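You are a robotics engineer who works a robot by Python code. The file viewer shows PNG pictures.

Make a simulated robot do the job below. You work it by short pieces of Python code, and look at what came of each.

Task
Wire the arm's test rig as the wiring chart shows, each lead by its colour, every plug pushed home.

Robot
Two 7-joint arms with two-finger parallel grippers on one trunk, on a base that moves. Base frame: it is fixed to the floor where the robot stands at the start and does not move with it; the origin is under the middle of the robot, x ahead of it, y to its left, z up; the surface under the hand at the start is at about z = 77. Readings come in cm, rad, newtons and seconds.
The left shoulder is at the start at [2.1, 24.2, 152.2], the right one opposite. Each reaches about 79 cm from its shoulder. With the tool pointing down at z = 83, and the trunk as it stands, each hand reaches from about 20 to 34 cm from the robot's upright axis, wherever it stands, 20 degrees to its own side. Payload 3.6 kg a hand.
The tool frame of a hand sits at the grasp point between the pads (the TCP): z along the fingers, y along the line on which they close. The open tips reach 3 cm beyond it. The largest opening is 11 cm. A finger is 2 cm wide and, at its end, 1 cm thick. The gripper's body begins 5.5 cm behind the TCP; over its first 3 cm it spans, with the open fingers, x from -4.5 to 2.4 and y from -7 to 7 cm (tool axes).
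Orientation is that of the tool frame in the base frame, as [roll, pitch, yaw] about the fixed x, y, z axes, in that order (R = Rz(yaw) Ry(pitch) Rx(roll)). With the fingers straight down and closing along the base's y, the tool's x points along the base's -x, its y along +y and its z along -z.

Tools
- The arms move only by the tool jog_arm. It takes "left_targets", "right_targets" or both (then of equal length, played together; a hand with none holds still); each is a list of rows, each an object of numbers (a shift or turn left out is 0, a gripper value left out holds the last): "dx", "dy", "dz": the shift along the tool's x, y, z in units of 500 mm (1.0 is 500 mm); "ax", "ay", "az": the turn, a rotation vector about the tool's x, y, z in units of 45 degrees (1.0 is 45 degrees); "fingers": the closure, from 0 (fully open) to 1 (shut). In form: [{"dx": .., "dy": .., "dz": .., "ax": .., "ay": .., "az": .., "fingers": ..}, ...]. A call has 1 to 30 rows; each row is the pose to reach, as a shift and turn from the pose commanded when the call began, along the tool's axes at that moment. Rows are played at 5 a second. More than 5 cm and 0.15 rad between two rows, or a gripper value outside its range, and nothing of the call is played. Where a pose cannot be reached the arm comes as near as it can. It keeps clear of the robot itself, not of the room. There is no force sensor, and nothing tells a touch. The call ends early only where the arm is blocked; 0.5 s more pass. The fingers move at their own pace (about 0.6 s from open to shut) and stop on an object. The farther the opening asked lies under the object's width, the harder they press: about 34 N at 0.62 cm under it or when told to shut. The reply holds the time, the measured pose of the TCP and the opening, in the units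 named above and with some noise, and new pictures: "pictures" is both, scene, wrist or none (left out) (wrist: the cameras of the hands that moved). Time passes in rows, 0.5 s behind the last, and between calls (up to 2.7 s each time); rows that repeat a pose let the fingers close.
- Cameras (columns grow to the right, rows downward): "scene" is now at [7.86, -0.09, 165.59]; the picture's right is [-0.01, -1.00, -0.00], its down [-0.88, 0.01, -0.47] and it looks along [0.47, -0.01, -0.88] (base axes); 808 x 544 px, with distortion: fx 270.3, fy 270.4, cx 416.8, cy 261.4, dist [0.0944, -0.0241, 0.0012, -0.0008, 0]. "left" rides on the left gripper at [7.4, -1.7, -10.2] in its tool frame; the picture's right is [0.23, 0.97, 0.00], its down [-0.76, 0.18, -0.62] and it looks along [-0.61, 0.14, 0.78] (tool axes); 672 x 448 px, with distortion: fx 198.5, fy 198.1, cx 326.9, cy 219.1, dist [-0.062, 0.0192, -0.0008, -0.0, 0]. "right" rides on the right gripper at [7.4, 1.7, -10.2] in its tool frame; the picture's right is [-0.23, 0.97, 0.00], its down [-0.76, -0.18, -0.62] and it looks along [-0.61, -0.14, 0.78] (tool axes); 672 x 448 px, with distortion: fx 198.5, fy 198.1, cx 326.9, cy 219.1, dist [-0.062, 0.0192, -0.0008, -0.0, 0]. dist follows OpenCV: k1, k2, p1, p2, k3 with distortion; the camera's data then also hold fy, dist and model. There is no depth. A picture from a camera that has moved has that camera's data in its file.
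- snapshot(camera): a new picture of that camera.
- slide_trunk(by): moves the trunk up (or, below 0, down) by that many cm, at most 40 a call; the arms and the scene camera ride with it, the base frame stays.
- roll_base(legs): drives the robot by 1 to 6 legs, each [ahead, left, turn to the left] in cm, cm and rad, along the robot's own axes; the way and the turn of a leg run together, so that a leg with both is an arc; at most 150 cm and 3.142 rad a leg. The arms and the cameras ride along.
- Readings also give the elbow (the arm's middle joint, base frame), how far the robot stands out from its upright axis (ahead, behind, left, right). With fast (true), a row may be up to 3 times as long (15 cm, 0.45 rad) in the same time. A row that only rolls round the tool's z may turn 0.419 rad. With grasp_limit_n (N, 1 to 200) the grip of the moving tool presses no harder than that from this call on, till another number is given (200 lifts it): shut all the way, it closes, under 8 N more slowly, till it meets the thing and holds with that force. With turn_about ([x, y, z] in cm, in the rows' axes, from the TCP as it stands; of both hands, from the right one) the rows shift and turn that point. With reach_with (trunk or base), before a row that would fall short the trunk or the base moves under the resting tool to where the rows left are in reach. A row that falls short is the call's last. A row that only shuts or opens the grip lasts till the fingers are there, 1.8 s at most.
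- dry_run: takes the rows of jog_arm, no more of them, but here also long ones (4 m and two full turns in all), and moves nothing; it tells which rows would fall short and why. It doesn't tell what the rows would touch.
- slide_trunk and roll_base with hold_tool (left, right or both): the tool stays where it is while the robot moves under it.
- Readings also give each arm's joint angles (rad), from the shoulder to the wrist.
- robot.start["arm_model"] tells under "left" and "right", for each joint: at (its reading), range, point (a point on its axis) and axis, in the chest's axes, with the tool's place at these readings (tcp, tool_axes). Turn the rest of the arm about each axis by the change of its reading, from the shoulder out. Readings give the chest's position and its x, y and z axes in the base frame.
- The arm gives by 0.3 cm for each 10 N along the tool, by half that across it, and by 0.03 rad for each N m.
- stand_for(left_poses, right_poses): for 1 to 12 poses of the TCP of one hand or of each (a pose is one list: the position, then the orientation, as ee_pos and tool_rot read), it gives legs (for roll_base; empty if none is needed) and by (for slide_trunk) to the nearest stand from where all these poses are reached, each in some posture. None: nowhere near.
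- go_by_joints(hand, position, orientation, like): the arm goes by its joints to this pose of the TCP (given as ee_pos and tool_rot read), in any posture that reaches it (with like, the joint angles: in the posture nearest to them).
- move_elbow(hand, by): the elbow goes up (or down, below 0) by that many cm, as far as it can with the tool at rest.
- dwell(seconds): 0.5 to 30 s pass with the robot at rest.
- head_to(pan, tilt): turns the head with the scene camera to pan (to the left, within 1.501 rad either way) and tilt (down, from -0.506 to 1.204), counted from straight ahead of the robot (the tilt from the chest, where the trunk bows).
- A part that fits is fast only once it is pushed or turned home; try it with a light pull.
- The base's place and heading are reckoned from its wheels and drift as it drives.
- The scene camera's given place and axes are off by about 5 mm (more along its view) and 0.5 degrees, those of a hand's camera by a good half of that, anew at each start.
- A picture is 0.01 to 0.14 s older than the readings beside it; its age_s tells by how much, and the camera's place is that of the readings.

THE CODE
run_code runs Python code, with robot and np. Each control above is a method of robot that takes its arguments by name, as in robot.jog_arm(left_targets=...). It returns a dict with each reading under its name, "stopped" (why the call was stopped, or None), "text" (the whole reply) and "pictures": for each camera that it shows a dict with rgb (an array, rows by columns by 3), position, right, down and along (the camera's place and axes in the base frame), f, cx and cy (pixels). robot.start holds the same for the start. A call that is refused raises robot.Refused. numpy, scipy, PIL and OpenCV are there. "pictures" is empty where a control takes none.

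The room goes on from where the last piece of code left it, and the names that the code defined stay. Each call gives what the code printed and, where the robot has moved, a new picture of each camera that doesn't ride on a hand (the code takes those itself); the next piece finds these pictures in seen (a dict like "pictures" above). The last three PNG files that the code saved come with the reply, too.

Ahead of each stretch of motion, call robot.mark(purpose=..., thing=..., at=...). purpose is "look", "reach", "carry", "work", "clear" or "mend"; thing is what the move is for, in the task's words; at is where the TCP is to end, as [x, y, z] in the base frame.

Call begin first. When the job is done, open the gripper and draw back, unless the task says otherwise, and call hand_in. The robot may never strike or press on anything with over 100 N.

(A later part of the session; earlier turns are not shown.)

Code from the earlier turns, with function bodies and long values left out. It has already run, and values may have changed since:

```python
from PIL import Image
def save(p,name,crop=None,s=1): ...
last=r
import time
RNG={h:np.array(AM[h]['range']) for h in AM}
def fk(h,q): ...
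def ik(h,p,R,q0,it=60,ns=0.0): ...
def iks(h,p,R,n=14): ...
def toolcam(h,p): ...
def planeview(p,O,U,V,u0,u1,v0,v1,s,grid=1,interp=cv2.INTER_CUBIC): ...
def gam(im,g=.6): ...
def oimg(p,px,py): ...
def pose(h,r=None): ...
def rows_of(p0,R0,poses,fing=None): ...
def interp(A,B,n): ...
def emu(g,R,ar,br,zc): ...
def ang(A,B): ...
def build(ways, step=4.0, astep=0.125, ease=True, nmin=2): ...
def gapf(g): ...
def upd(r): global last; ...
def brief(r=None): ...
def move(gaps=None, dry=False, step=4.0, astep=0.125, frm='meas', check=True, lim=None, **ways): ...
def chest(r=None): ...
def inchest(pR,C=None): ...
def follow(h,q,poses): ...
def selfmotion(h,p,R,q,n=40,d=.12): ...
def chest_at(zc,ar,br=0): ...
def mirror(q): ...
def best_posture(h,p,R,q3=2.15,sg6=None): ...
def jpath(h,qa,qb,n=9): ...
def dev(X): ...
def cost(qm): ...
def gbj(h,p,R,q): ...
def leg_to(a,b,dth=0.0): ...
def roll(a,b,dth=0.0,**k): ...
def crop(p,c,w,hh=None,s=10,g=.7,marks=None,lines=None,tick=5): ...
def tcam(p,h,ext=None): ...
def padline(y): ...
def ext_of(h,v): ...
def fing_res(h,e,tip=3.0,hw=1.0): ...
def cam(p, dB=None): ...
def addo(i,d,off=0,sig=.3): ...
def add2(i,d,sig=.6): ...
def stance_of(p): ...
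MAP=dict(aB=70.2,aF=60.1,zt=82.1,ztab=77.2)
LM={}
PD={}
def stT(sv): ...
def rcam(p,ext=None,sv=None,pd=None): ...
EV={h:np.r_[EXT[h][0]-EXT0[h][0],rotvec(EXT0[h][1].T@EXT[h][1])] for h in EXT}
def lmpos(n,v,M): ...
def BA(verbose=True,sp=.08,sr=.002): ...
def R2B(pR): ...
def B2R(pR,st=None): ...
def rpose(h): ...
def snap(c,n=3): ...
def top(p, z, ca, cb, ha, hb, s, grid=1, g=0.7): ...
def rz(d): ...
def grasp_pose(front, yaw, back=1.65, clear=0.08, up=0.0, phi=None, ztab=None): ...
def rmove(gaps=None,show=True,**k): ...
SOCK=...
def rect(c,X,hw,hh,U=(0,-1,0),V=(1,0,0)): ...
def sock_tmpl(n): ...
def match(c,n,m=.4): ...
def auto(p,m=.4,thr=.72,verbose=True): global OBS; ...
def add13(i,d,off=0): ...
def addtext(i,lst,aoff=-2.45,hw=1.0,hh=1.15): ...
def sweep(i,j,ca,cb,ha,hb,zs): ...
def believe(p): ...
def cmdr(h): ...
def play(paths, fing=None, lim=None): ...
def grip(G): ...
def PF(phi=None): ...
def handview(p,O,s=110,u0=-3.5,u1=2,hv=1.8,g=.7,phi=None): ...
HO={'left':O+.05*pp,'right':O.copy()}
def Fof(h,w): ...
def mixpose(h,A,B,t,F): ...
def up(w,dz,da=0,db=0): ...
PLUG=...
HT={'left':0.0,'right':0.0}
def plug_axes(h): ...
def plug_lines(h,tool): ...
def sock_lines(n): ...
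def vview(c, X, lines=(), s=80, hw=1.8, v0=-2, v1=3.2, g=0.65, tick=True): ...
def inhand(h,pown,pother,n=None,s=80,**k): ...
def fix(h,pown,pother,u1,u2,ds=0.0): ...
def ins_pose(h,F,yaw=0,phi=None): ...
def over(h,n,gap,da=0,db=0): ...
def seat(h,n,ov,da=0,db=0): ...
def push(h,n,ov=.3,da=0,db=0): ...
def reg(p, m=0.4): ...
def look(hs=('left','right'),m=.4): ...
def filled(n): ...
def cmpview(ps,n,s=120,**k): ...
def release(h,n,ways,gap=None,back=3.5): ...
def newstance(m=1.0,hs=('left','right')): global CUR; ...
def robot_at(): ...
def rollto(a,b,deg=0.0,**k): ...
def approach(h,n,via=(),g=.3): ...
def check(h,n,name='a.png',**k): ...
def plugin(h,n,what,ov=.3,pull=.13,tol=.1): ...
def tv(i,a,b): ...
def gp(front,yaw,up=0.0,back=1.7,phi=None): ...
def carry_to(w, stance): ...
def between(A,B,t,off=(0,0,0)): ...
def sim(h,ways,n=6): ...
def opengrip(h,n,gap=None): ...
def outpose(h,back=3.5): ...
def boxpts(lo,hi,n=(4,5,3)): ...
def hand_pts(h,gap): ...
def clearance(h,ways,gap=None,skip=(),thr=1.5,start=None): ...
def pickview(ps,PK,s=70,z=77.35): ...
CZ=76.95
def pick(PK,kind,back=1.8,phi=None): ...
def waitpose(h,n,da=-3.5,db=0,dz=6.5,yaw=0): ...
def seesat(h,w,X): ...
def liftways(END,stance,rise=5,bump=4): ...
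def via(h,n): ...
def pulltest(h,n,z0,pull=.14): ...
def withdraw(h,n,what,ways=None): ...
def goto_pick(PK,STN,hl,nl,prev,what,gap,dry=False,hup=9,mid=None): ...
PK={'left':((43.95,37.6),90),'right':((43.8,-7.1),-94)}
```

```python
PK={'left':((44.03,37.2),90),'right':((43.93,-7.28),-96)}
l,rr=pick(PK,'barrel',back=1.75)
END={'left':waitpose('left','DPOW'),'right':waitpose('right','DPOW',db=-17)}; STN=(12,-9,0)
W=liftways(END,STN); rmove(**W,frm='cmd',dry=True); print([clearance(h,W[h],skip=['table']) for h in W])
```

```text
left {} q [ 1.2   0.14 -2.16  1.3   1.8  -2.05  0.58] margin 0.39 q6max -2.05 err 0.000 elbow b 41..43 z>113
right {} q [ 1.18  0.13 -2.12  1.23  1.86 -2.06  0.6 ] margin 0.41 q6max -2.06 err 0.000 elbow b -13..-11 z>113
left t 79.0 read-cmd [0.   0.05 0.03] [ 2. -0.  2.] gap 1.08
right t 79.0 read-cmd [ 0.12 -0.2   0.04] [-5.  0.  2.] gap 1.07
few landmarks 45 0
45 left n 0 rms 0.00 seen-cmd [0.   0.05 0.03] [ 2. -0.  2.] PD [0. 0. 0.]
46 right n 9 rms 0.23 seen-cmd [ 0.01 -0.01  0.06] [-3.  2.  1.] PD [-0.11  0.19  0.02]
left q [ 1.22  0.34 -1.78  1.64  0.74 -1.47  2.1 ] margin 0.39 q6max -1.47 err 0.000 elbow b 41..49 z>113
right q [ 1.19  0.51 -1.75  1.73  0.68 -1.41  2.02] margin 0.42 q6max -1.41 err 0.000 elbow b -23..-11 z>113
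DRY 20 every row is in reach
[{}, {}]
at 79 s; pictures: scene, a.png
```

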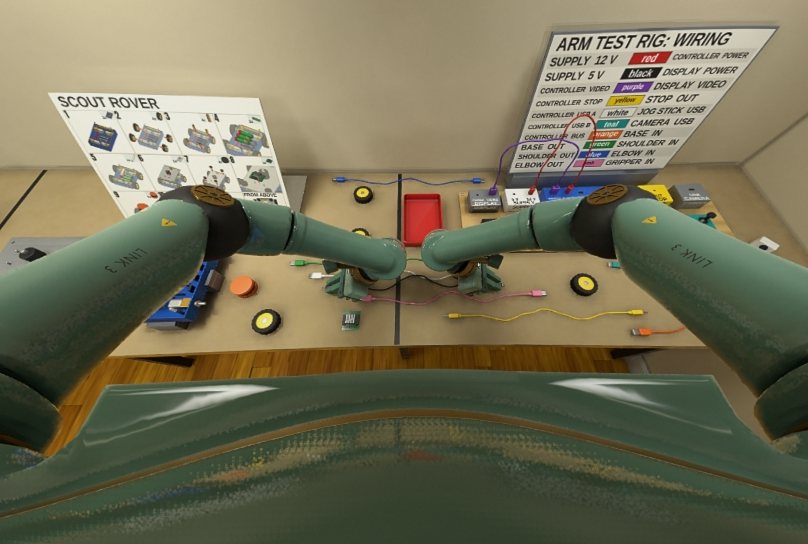

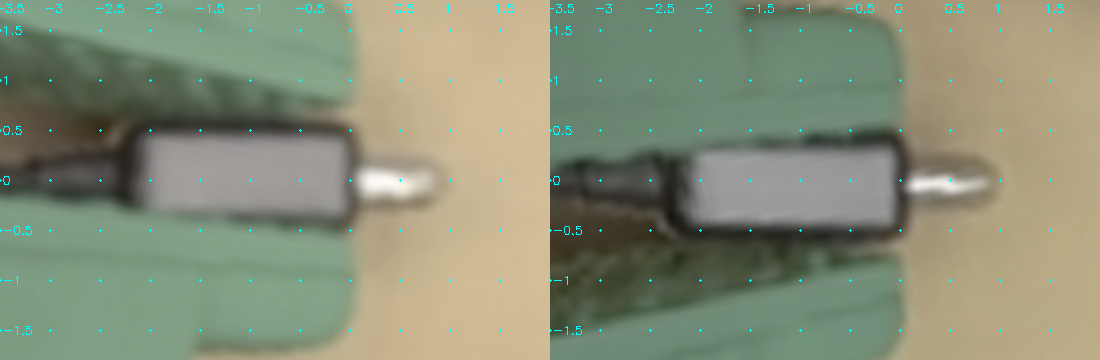

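```python
def carry(W,STN,what,n):
    robot.mark(purpose='carry',thing=what,at=R2B(seat('left',n,0))[0].tolist())
    rmove(**W,frm='cmd'); rollto(*STN); l,rr=newstance()
    save(np.vstack([inhand('left',l,rr,s=100,v0=-1.9,v1=1.6),inhand('right',rr,l,s=100,v0=-1.9,v1=1.6)]),'a.png'); return l,rr
l,rr=carry(W,STN,'black lead','DPOW')
```

```text
left t 83.5 err [-0.01  0.08  0.03] [-2. -0.  2.] gap 1.08 q [ 1.21  0.35 -1.76  1.64  0.74 -1.49  2.09]
right t 83.5 err [ 0.05 -0.1   0.12] [-3.  0.  2.] gap 1.07 q [ 1.19  0.52 -1.73  1.74  0.68 -1.41  2.01]
roll t 85.9 None [11.9  -8.78 -0.25]
47 left n 9 rms 0.12 PD [ 0.03 -0.01 -0.03]
48 right n 23 rms 0.13 PD [ 0.05 -0.06 -0.13]
stance 6 [-0.849  0.126  0.012] robot [11.49 -8.84 -0.25]
at 86 s; pictures: scene, a.png
```

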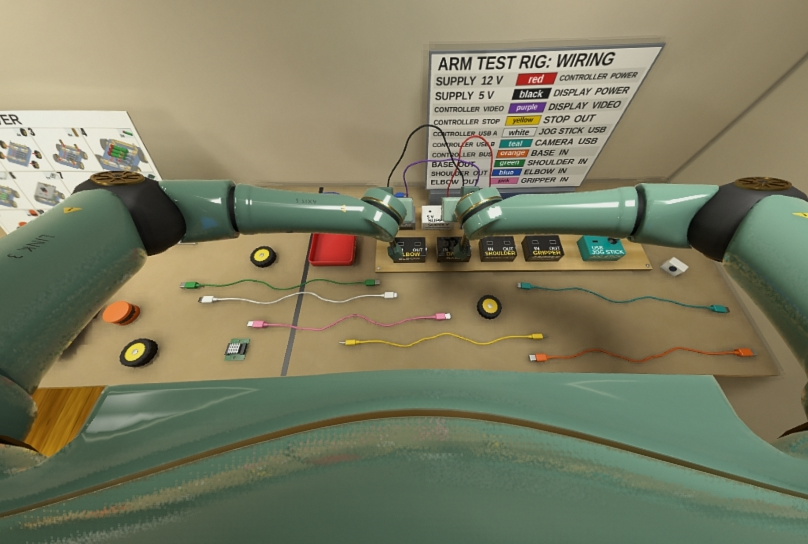

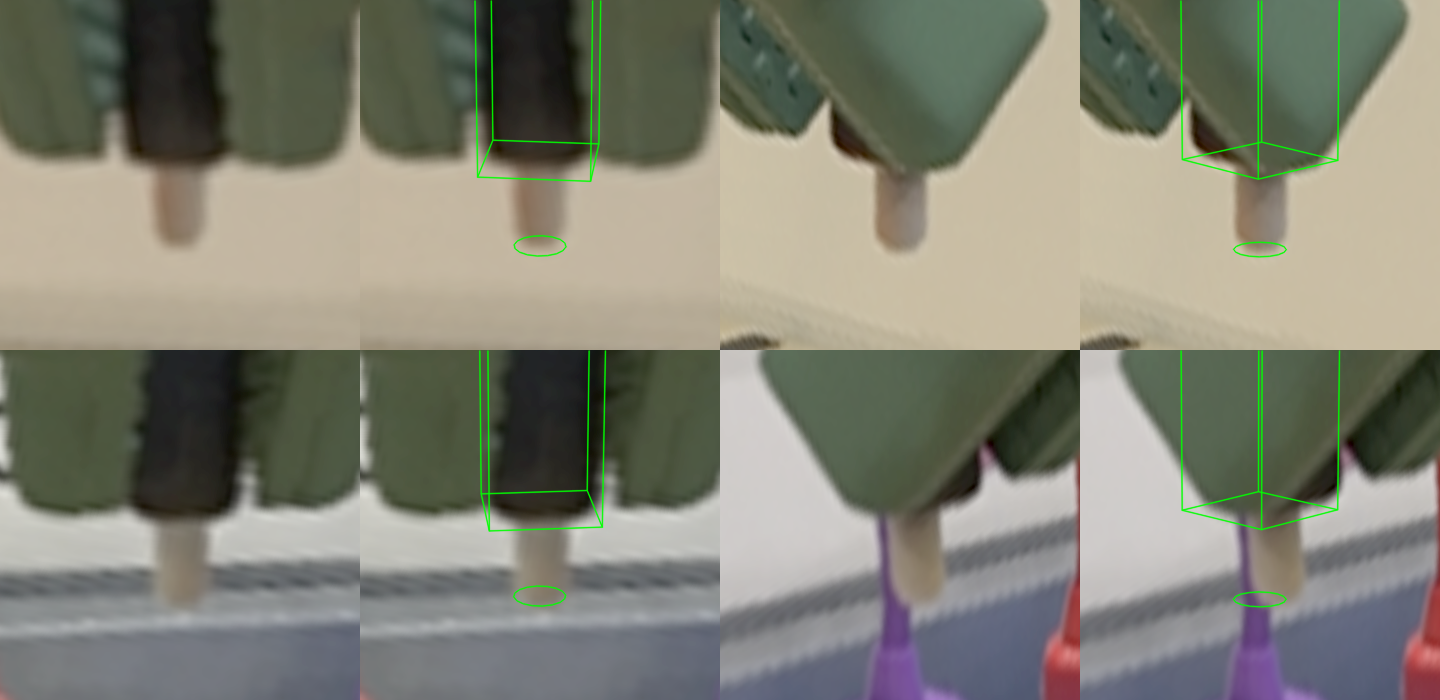

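```python
fix('left',l,rr,-.01,.01,-.02); fix('right',rr,l,.01,.17,0)
save(inhand('right',rr,l,s=130,v0=-1.4,v1=5.2,hw=1.5),'b.png')
approach('left','DPOW',via('left','DPOW'),g=.35); po,pt=check('left','DPOW')
```

```text
left dy 0.013 dn -0.026 y 0.053 n over corner 0.324 s 1.73
right dy 0.017 dn 0.252 y -0.023 n over corner 0.602 s 1.75
left t 87.3 err [-0.02  0.08 -0.02] [-3.  0. -8.] gap 1.08 q [ 1.17  0.25 -1.81  1.33  0.63 -1.22  1.98]
49 left n 8 rms 0.30 seen-cmd [ 0.03  0.05 -0.02] [-2.  1. -6.] PD [ 0.05 -0.03  0.  ]
50 right n 23 rms 0.15 seen-cmd [-0.01  0.04  0.03] [-0. -1.  0.] PD [ 0.06 -0.03 -0.1 ]
tip-socket [0.027 0.028 0.329]
at 87 s; pictures: scene, b.png, a.png
```

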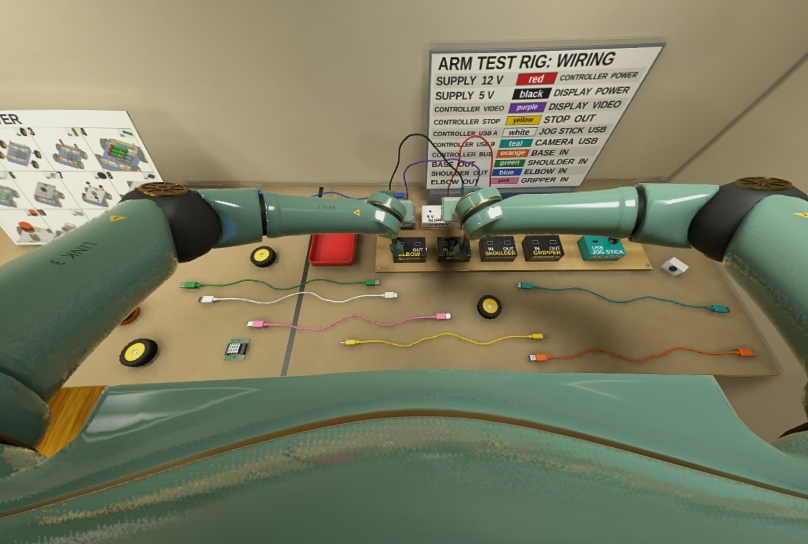

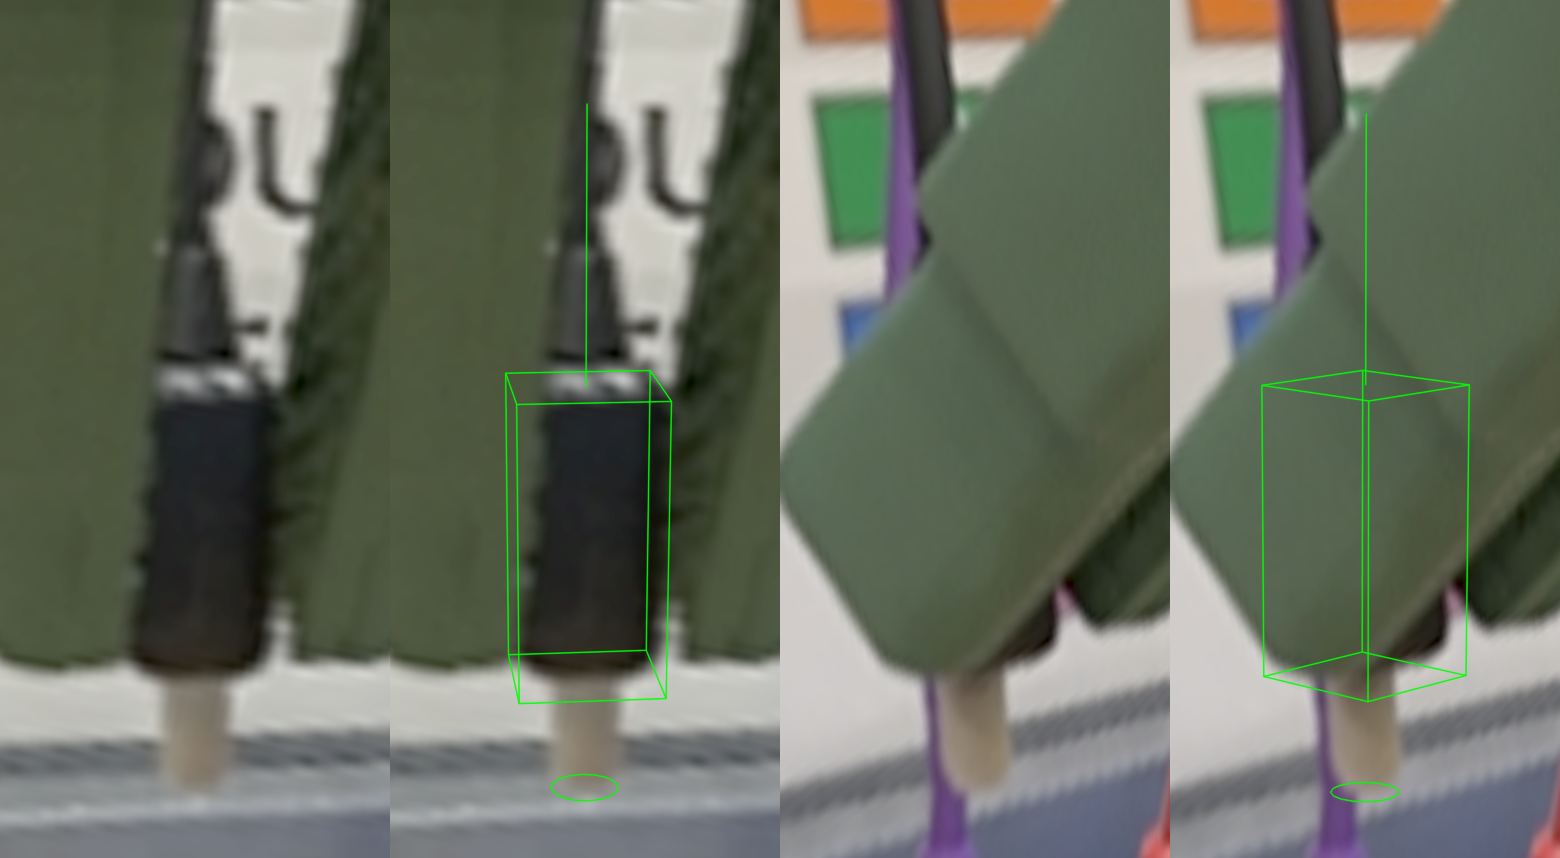

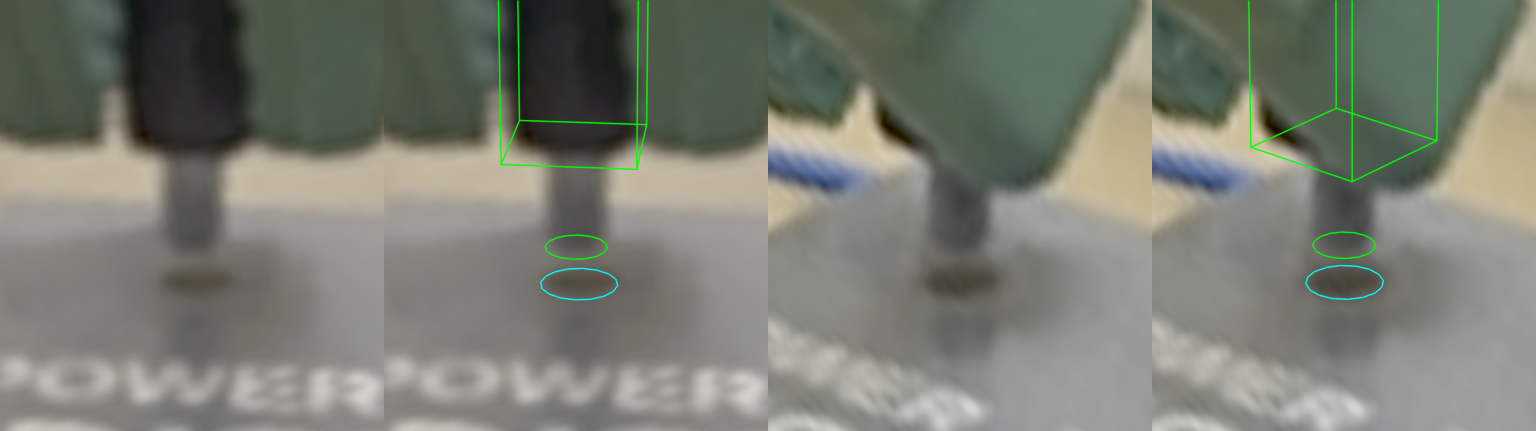

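```python
HO['right']=HO['right']-.06*plug_axes('right')[1]; HT['right']=-.09
ok=plugin('left','DPOW','black lead, plug into DISPLAY POWER',ov=.4); print(ok); Image.open('a.png').save('b.png')
if ok:
    withdraw('left','DPOW','black lead',[waitpose('left','V5',da=-4.5,db=17)])
    robot.mark(purpose='carry',thing='black lead',at=R2B(seat('right','V5',0))[0].tolist())
    v=[over('right','V5',3.8,da=-1.5,db=-.5)]; print(clearance('right',v+[over('right','V5',1.6),seat('right','V5',0)],skip=['back']))
    approach('right','V5',v,g=.35); po,pt=check('right','V5',v1=4.6,s=100)
```

```text
left t 89.1 read-cmd [-0.21  0.12  0.4 ] [-0. -4.  1.] gap 1.08
51 left n 5 rms 0.26 seen-cmd [-0.14 -0.    0.4 ] [-1. -4.  2.] PD [ 0.07 -0.13  0.  ]
PUSH F-socket [ 0.007 -0.     0.011]
left t 89.7 read-cmd [-0.06  0.13 -0.11] [-2.  5.  0.] gap 1.08
52 left n 5 rms 0.24 seen-cmd [ 0.02  0.   -0.11] [-2.  5.  2.] PD [ 0.08 -0.12 -0.  ]
PULL F-socket [0.006 0.001 0.007] rise -0.004
True
left t 90.4 read-cmd [-0.06  0.05  0.21] [-1. -4.  4.] gap 1.88
left t 91.8 err [-0.19 -0.06  0.07] [-3.  0. -1.] gap 1.88 q [ 1.22  0.55 -1.78  1.78  0.68 -1.41  2.06]
{}
right t 93.4 err [-0.08  0.08  0.12] [-2. -1. -0.] gap 1.07 q [ 1.1   0.22 -1.76  1.32  0.48 -1.26  2.04]
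53 left n 7 rms 0.21 seen-cmd [-0.07 -0.03  0.04] [-2. -1.  2.] PD [ 0.12  0.02 -0.05]
54 right n 13 rms 0.26 seen-cmd [ 0.06  0.06 -0.04] [-2. -2. -2.] PD [ 0.14 -0.02 -0.16]
tip-socket [0.064 0.052 0.312]
at 93 s; pictures: scene, b.png, a.png
```

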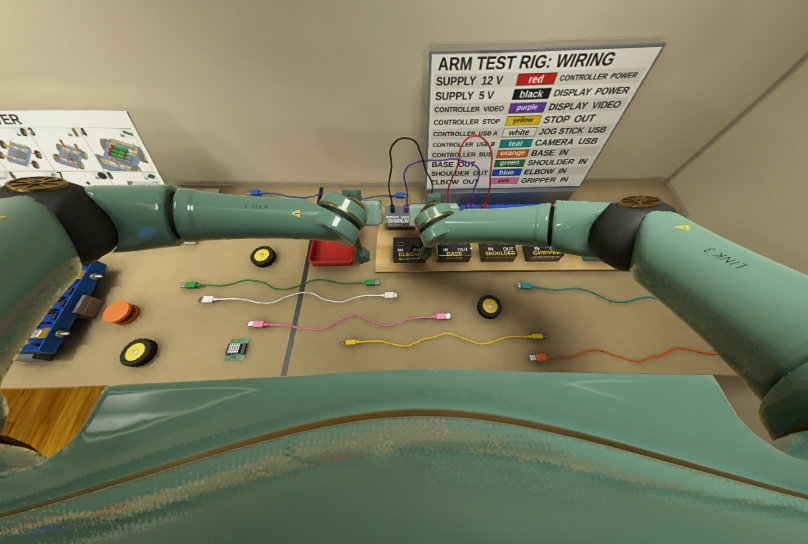

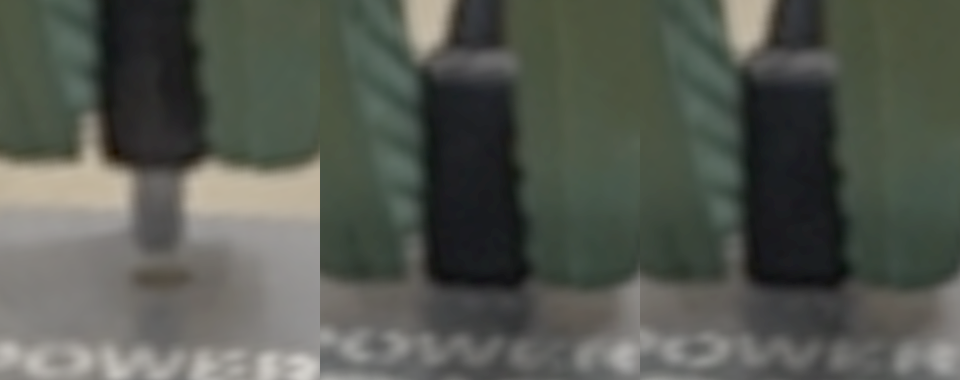

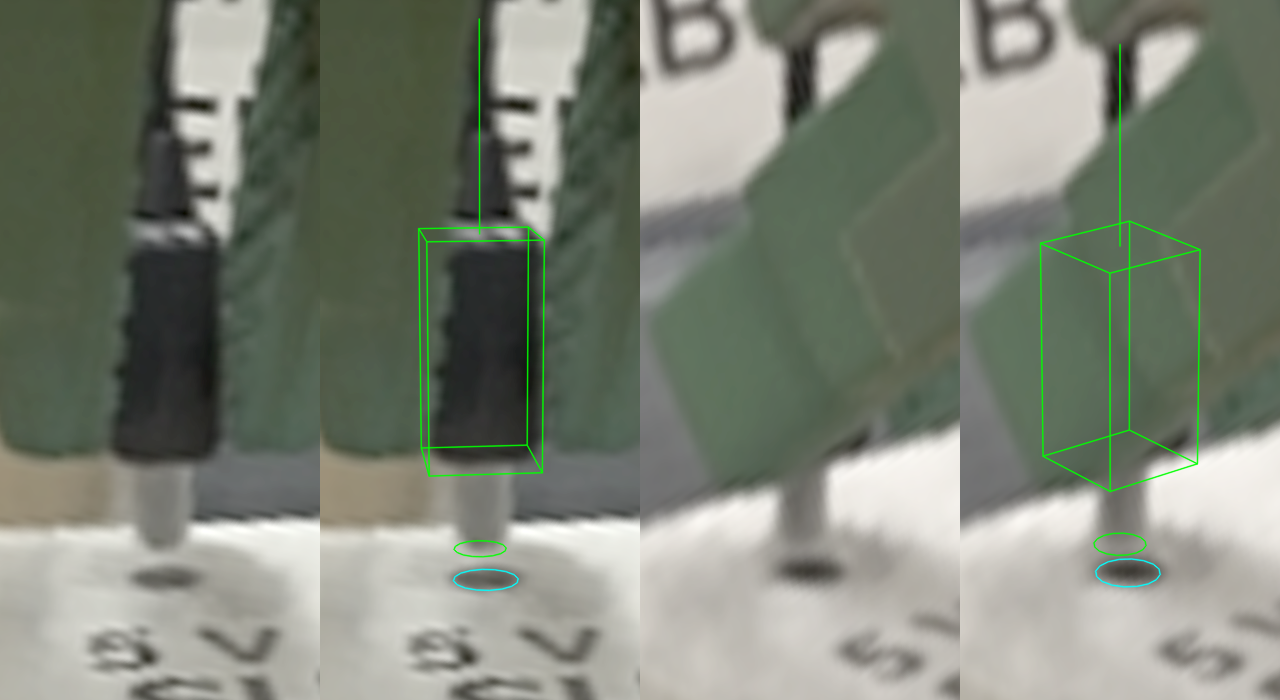

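```python
ok=plugin('right','V5','black lead, plug into SUPPLY 5 V',ov=.4); print(ok); Image.open('a.png').save('b.png')
if ok:
    PK={'left':((36.25,6.75),90),'right':((37.05,-38.55),-90)}
    l,rr=goto_pick(PK,(-1.5,-15.9,0),'right','V5','black lead','yellow lead',2.4)
```

```text
right t 95.0 read-cmd [-0.32 -0.03  0.42] [-1. -2.  1.] gap 1.07
55 right n 8 rms 0.12 seen-cmd [-0.2   0.02  0.37] [-1. -5. -3.] PD [ 0.13  0.04 -0.05]
PUSH F-socket [-0.048  0.007 -0.017]
right t 95.7 read-cmd [-0.16 -0.04 -0.08] [-0.  6.  2.] gap 1.07
56 right n 9 rms 0.17 seen-cmd [-0.03 -0.   -0.14] [2. 2. 1.] PD [ 0.13  0.03 -0.06]
PULL F-socket [-0.039  0.003 -0.014] rise 0.003
True
{'left': {}, 'right': {'fing:back': 1.1}}
left q [ 1.47  0.19 -2.24  1.62  2.03 -2.1   0.72] margin 0.33 q6max -1.41 err 0.000 elbow b 19..29 z>116
right q [ 1.44  0.21 -2.18  1.59  2.03 -2.16  0.72] margin 0.38 q6max -1.24 err 0.000 elbow b -43..-37 z>111
right t 96.3 read-cmd [-0.12 -0.03  0.14] [0. 8. 1.] gap 1.87
left t 101.5 err [ 0.01 -0.16  0.02] [5. 2. 1.] gap 2.35 q [ 1.46  0.19 -2.23  1.61  2.03 -2.11  0.73]
right t 101.5 err [-0.17 -0.06  0.14] [-2.  3. -3.] gap 2.39 q [ 1.43  0.22 -2.16  1.59  2.03 -2.19  0.73]
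roll t 103.3 None [ -1.55 -15.77   0.15]
57 left n 4 rms 0.10 PD [-0.04 -0.07  0.04]
58 right n 28 rms 0.12 PD [-0.2   0.04  0.1 ]
stance 7 [-0.334  0.232  0.011] robot [ -1.02 -15.63   0.11]
at 103 s; pictures: scene, b.png, a.png
```

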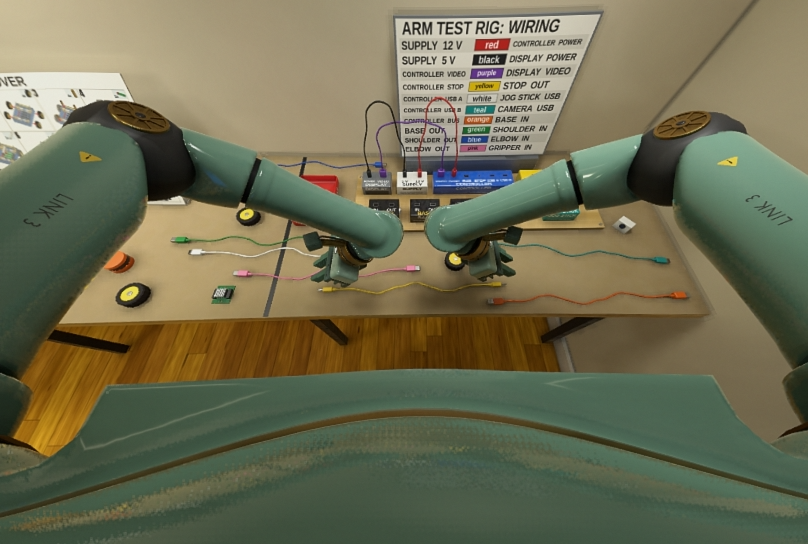

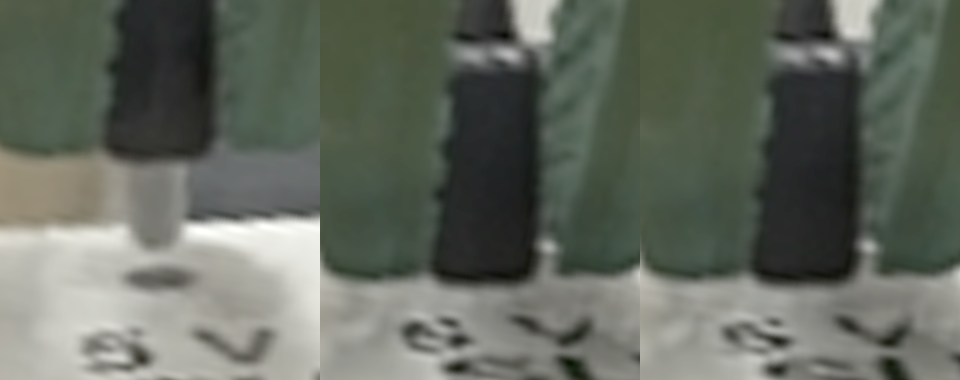

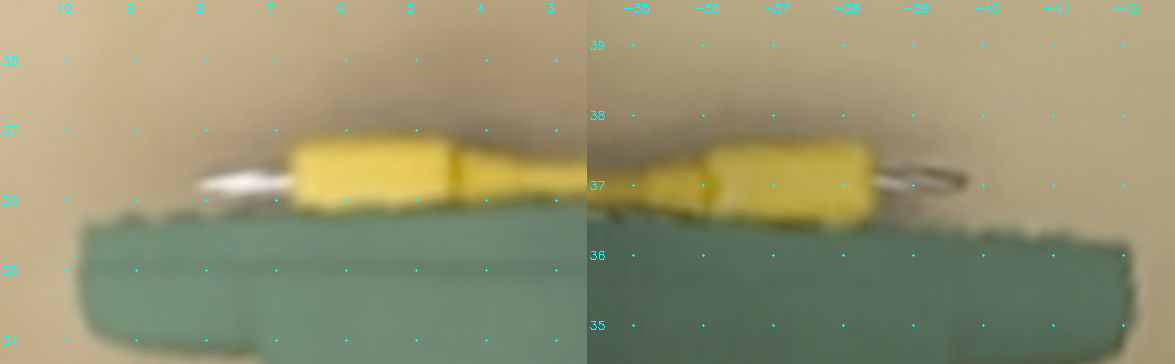

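```python
PLUG['jack'].update(w=1.05,t=1.05,L=2.3,sl=1.38)
PK={'left':((36.3,6.78),91),'right':((37.05,-38.42),-89)}
l,rr=pick(PK,'jack',back=1.8)
def simrel(h,q,A,ways,n=5):
    c,Q=chest(); out=[]; A=inchest(R2B(A))
    for w in ways:
        B=inchest(R2B(w))
        for t in follow(h,q,interp(A,B,n)): q=t[0]; out.append((q,t[1],B2R((c+Q@t[2][3],np.eye(3)))[0]))
        A=B
    return out
def from_here(X,stance):
    a0,b0,d0=robot_at(); return rz(stance[2]-d0)@(X-[a0,b0,0])+[stance[0],stance[1],0]
def rate(stance,END,after,pre=None):
    W=pre or liftways(END,stance); txt=''
    for h in END:
        o1=simrel(h,np.array(last[h+'_joint angles']),cmdr(h),W[h]); o2=simrel(h,o1[-1][0],W[h][-1],[carry_to(w,stance) for w in after[h]])
        o=o1+o2; qs=np.array([t[0] for t in o]); el=np.array([from_here(t[2],stance) for t in [o1[-1]]+o2])
        txt+=' | %s mar %.2f q4 %.2f q6 %.2f err %.3f elb %.0f'%(h[0],np.minimum(qs-RNG[h][:,0],RNG[h][:,1]-qs).min(),qs[:,3].min(),qs[:,5].max(),max(t[1] for t in o),el[:,1].min())
    print(stance,txt)
END={'left':waitpose('left','CSTOP'),'right':waitpose('right','CSTOP',db=-17)}
AFT={'left':[seat('left','CSTOP',0),waitpose('left','STOP',da=-4.5,db=17)],'right':[seat('right','STOP',0)]}
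for st in [(12,-40,0),(12,-36,0),(12,-32,0),(10,-36,0),(11,-36,-10),(11,-32,-10),(11,-34,-18)]: rate(st,END,AFT)
ob=[]
print(last['stands out'],[np.round(last[h+'_elbow'],1) for h in('left','right')],last['robot x, y, heading'])
```

```text
left {} q [ 1.23  0.14 -2.21  1.32  1.83 -2.    0.59] margin 0.34 q6max -2.00 err 0.000 elbow b 10..12 z>114
right {'body:wh0': 0.94} q [ 1.18  0.15 -2.14  1.3   1.78 -2.07  0.57] margin 0.41 q6max -2.07 err 0.000 elbow b -45..-42 z>113
left t 105.5 read-cmd [0.25 0.17 0.04] [ 1. -1. -3.] gap 1.0
right t 105.5 read-cmd [0.33 0.08 0.14] [-1. -1. -2.] gap 0.99
few landmarks 59 0
59 left n 0 rms 0.00 seen-cmd [0.25 0.17 0.04] [ 1. -1. -3.] PD [0. 0. 0.]
few landmarks 60 1
60 right n 9 rms 0.15 seen-cmd [0.12 0.07 0.09] [-2.  1. -2.] PD [-0.21 -0.01 -0.05]
(12, -40, 0)  | l mar 0.34 q4 1.28 q6 -1.19 err 0.000 elb -13 | r mar 0.41 q4 1.32 q6 -1.15 err 0.000 elb -79
(12, -36, 0)  | l mar 0.34 q4 1.17 q6 -1.19 err 0.000 elb -13 | r mar 0.41 q4 1.32 q6 -1.10 err 0.000 elb -78
(12, -32, 0)  | l mar 0.33 q4 1.02 q6 -1.17 err 0.000 elb -13 | r mar 0.41 q4 1.32 q6 -1.02 err 0.000 elb -76
(10, -36, 0)  | l mar 0.34 q4 1.06 q6 -1.12 err 0.000 elb -14 | r mar 0.41 q4 1.32 q6 -1.04 err 0.000 elb -77
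(11, -36, -10)  | l mar 0.34 q4 1.34 q6 -1.28 err 0.000 elb -13 | r mar 0.41 q4 1.19 q6 -0.95 err 0.000 elb -76
(11, -32, -10)  | l mar 0.34 q4 1.22 q6 -1.28 err 0.000 elb -13 | r mar 0.41 q4 1.22 q6 -0.90 err 0.000 elb -74
(11, -34, -18)  | l mar 0.34 q4 1.34 q6 -1.37 err 0.000 elb -13 | r mar 0.41 q4 0.99 q6 -0.82 err 0.000 elb -73
[43.7, 30.8, 33.6, 33.8] [array([ 29.3,  17.3, 113.1]), array([ 40. , -33.6, 112.1])] [3.09, -14.96, 0.226]
at 106 s; pictures: scene, a.png
```

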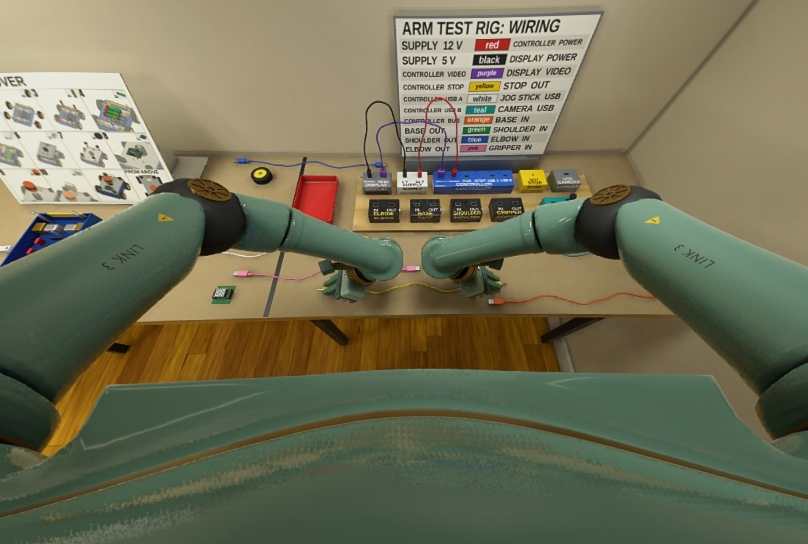

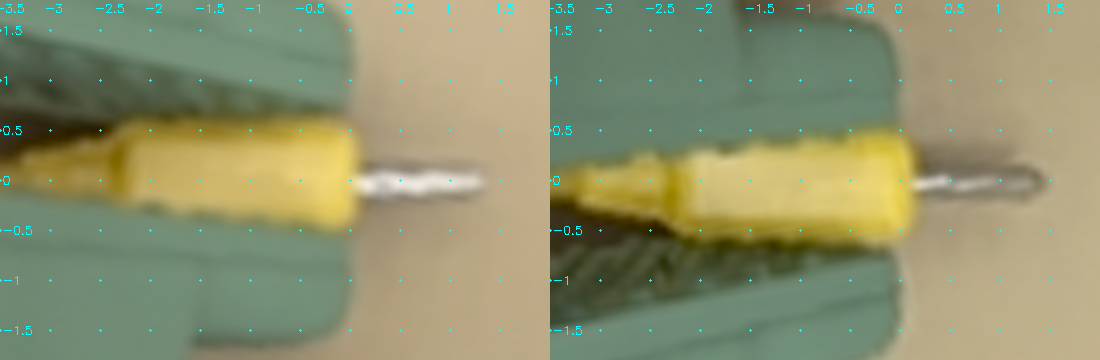

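```python
PLUG['jack'].update(w=1.0,t=1.0)
STN=(10.5,-33,-10); W=liftways(END,STN); print([clearance(h,W[h],skip=['table']) for h in W])
l,rr=carry(W,STN,'yellow lead','CSTOP'); print(last['stands out'],B2R((np.array(last['right_elbow']),np.eye(3)))[0])
save(np.vstack([inhand('left',l,rr,s=75,v0=-1.8,v1=5),inhand('right',rr,l,s=75,v0=-1.8,v1=5)]),'a.png')
```

```text
[{}, {}]
left t 110.3 err [ 0.22  0.05 -0.08] [-2.  4.  1.] gap 1.0 q [ 1.32  0.28 -1.9   1.56  0.88 -1.54  2.32]
right t 110.3 err [ 0.32  0.03 -0.13] [-1.  5.  2.] gap 0.99 q [ 1.13  0.48 -1.59  1.57  0.65 -1.14  1.6 ]
roll t 112.6 None [ 10.61 -33.33 -10.49]
61 left n 23 rms 0.29 PD [ 0.07 -0.07 -0.11]
62 right n 16 rms 0.31 PD [ 0.09  0.07 -0.09]
stance 8 [-0.789  0.027  0.018] robot [ 10.17 -33.78 -10.13]
[59.6, 30.8, 37.1, 42.4] [ 33.288 -74.936 113.35 ]
at 113 s; pictures: scene, a.png
```

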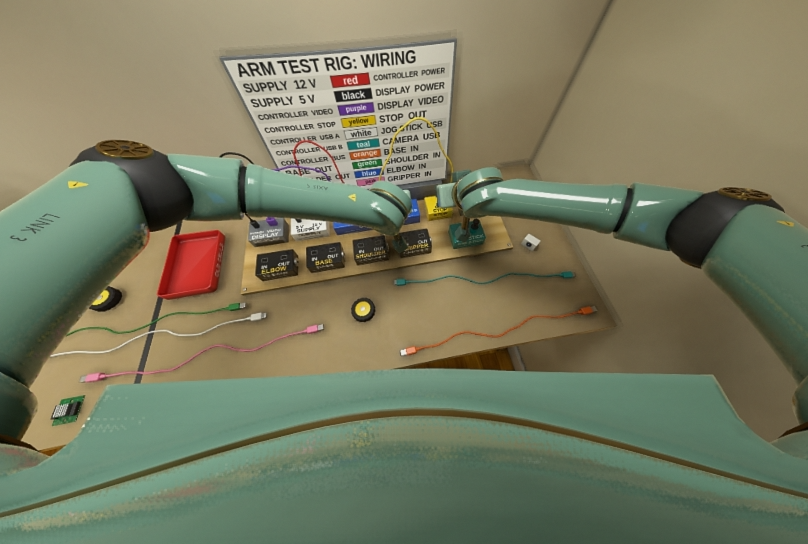

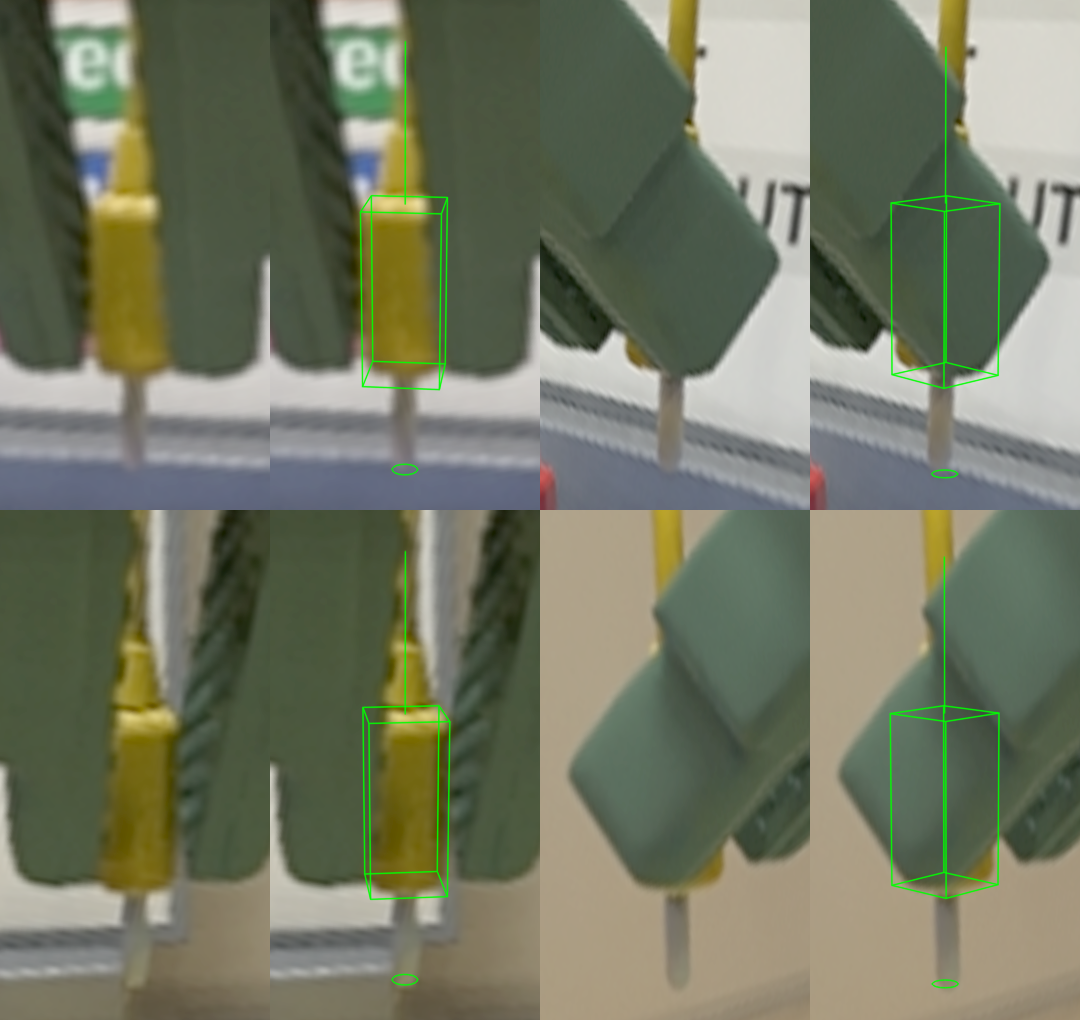

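```python
zt0=MAP['zt']; old={n:LM[n].copy() for n in SOCK}; t0=time.time()
BA(False,sp=.1); print(time.time()-t0,EV,MAP); CZ+=MAP['zt']-zt0
print({n:round(LM[n][1]-old[n][1],2) for n in SOCK})
for p in(l,rr): reg(p,.3); believe(p); print(p['rms'],PD[p['id']][:3])
HT['left']=-.045;HT['right']=-.035
fix('left',l,rr,-.03,-.035,-.05); fix('right',rr,l,0,.01,.07)
save(np.vstack([inhand('left',l,rr,s=120,hw=1.3,v0=-1.9,v1=.8),inhand('right',rr,l,s=120,hw=1.3,v0=-1.9,v1=.8)]),'a.png')
```

```text
5.113458156585693 {'left': array([ 0.026,  0.101, -0.036, -0.002,  0.005,  0.004]), 'right': array([ 0.104, -0.117,  0.017, -0.003,  0.   ,  0.007])} {'aB': np.float64(70.20006971501724), 'aF': np.float64(59.77880473022727), 'zt': np.float64(81.65976282926906), 'ztab': np.float64(76.96456891650216)}
{'DPOW': np.float64(-0.02), 'V5': np.float64(-0.02), 'V12': np.float64(-0.0), 'CPOW': np.float64(0.02), 'DVID': np.float64(-0.01), 'CVID': np.float64(0.01), 'BUS': np.float64(0.01), 'CSTOP': np.float64(0.03), 'STOP': np.float64(0.03), 'USBA': np.float64(0.02), 'USBB': np.float64(0.01), 'CAM': np.float64(0.05), 'JOG': np.float64(0.07), 'EL_IN': np.float64(-0.02), 'EL_OUT': np.float64(-0.01), 'BA_IN': np.float64(-0.01), 'BA_OUT': np.float64(0.01), 'SH_IN': np.float64(0.01), 'SH_OUT': np.float64(0.02), 'GR_IN': np.float64(0.03), 'GR_OUT': np.float64(0.04)}
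0.17939819499059856 [ 0.002 -0.07  -0.07 ]
0.2671261165797294 [-0.003  0.074 -0.037]
left dy 0.028 dn 0.022 y 0.068 n over corner 0.266 s 1.763
right dy 0.002 dn 0.016 y -0.038 n over corner 0.277 s 1.88
at 113 s; pictures: a.png
```

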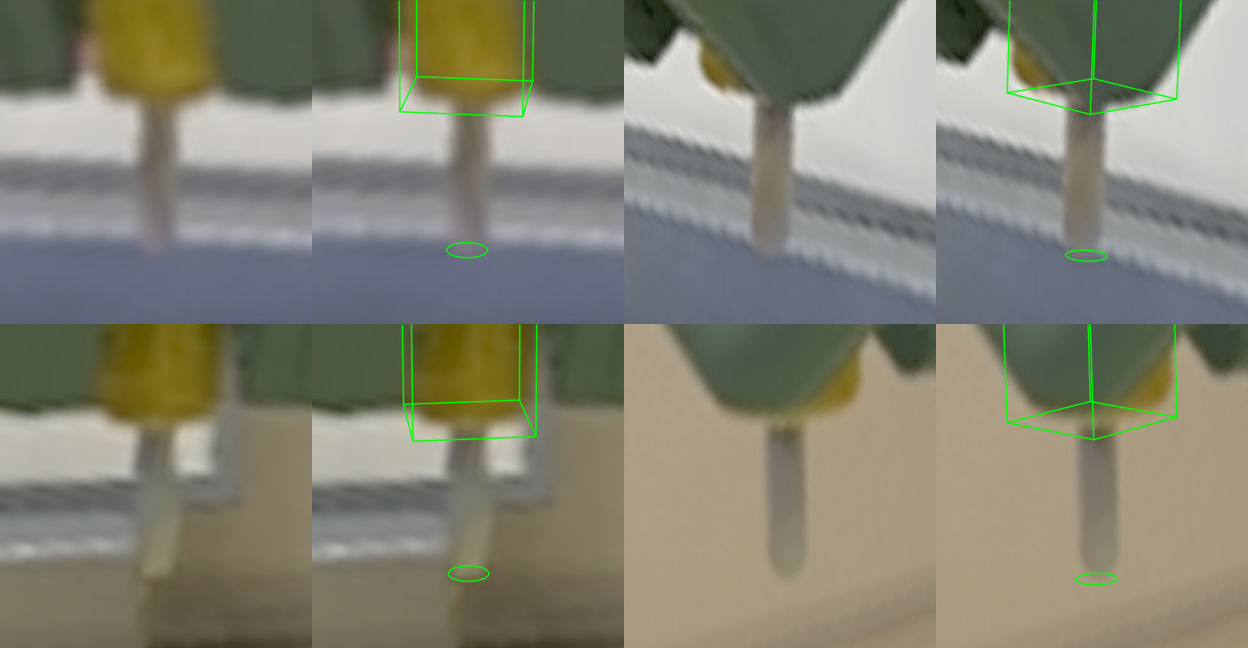

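```python
CZ=76.97
fix('left',l,rr,0,-.025,0); fix('right',rr,l,.015,.025,-.02)
approach('left','CSTOP',via('left','CSTOP'),g=.35); po,pt=check('left','CSTOP',v0=-2.6,v1=.6,s=140,hw=1.3)
```

```text
left dy -0.004 dn 0.039 y 0.063 n over corner 0.304 s 1.763
right dy -0.013 dn 0.023 y -0.051 n over corner 0.3 s 1.86
left t 114.1 err [ 0.   -0.03 -0.05] [ 1.  0. -5.] gap 1.0 q [ 1.25  0.21 -1.95  1.31  0.72 -1.32  2.26]
63 left n 14 rms 0.21 seen-cmd [-0.06  0.09 -0.1 ] [ 0.  1. -5.] PD [-0.06  0.12 -0.05]
64 right n 15 rms 0.27 seen-cmd [-0.01  0.05  0.01] [ 0. -0.  1.] PD [-0.01  0.16  0.03]
tip-socket [-0.063  0.083  0.245]
at 114 s; pictures: scene, a.png
```

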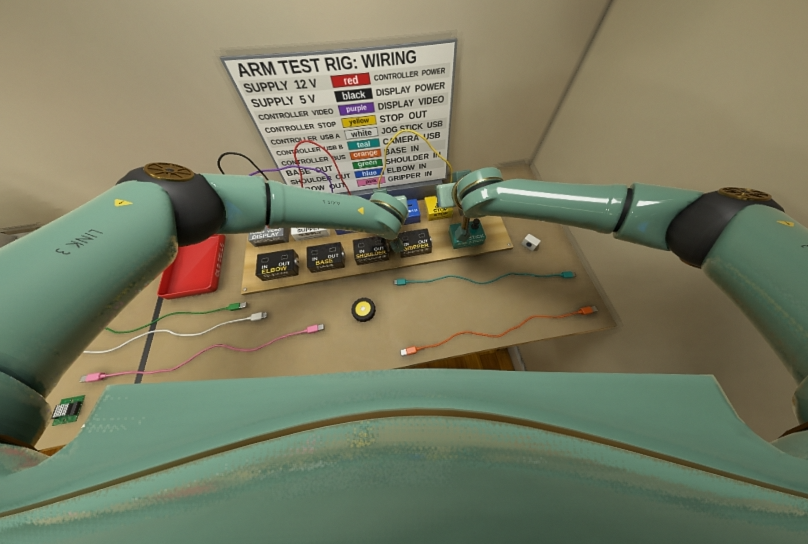

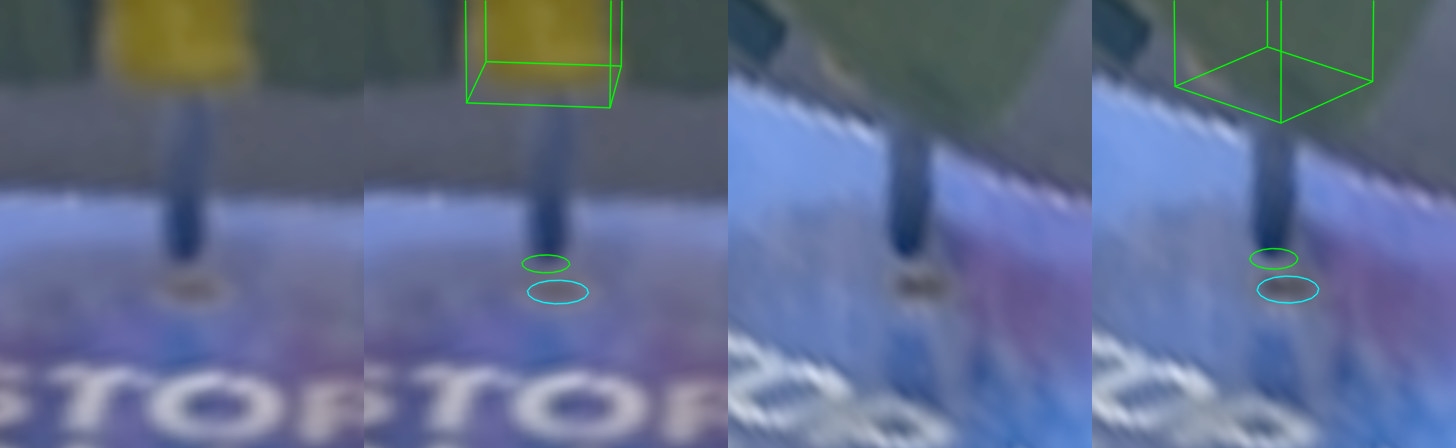

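```python
fix('left',po,pt,.03,.005)
ok=plugin('left','CSTOP','yellow lead, plug into CONTROLLER STOP',ov=.4); print(ok); Image.open('a.png').save('b.png')
if ok:
    withdraw('left','CSTOP','yellow lead',[waitpose('left','STOP',da=-4.5,db=17)])
    robot.mark(purpose='carry',thing='yellow lead',at=R2B(seat('right','STOP',0))[0].tolist())
    v=via('right','STOP'); print(clearance('right',v+[over('right','STOP',1.6),seat('right','STOP',0)],skip=['back']))
    approach('right','STOP',v,g=.35); po,pt=check('right','STOP',v0=-2.6,v1=.6,s=140,hw=1.3)
```

```text
left dy -0.034 dn 0.031 y 0.03 n over corner 0.335 s 1.763
left t 115.9 read-cmd [-0.12 -0.14  0.44] [2. 1. 6.] gap 1.0
65 left n 12 rms 0.31 seen-cmd [-0.16 -0.04  0.41] [2. 0. 6.] PD [-0.04  0.1  -0.03]
PUSH F-socket [-0.026 -0.021  0.008]
left t 116.5 read-cmd [ 0.04 -0.14 -0.08] [1. 7. 6.] gap 1.0
66 left n 12 rms 0.28 seen-cmd [-0.   -0.04 -0.11] [1. 7. 6.] PD [-0.04  0.1  -0.03]
PULL F-socket [-0.025 -0.018  0.   ] rise -0.008
True
left t 117.3 read-cmd [ 0.1  -0.01  0.24] [-1.  2.  4.] gap 1.78
left t 118.3 err [ 0.04 -0.11  0.26] [-3.  1.  3.] gap 1.78 q [ 1.3   0.33 -1.9   1.66  0.82 -1.61  2.38]
{}
right t 119.4 err [-0.02  0.06  0.12] [1. 1. 4.] gap 0.99 q [ 1.06  0.33 -1.59  1.26  0.5  -0.96  1.57]
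67 left n 24 rms 0.16 seen-cmd [ 0.03 -0.06  0.14] [-1.  1.  4.] PD [-0.02  0.06 -0.1 ]
68 right n 13 rms 0.22 seen-cmd [-0.06  0.1   0.05] [1. 3. 2.] PD [-0.05  0.03 -0.07]
tip-socket [-0.073  0.104  0.389]
at 120 s; pictures: scene, b.png, a.png
```

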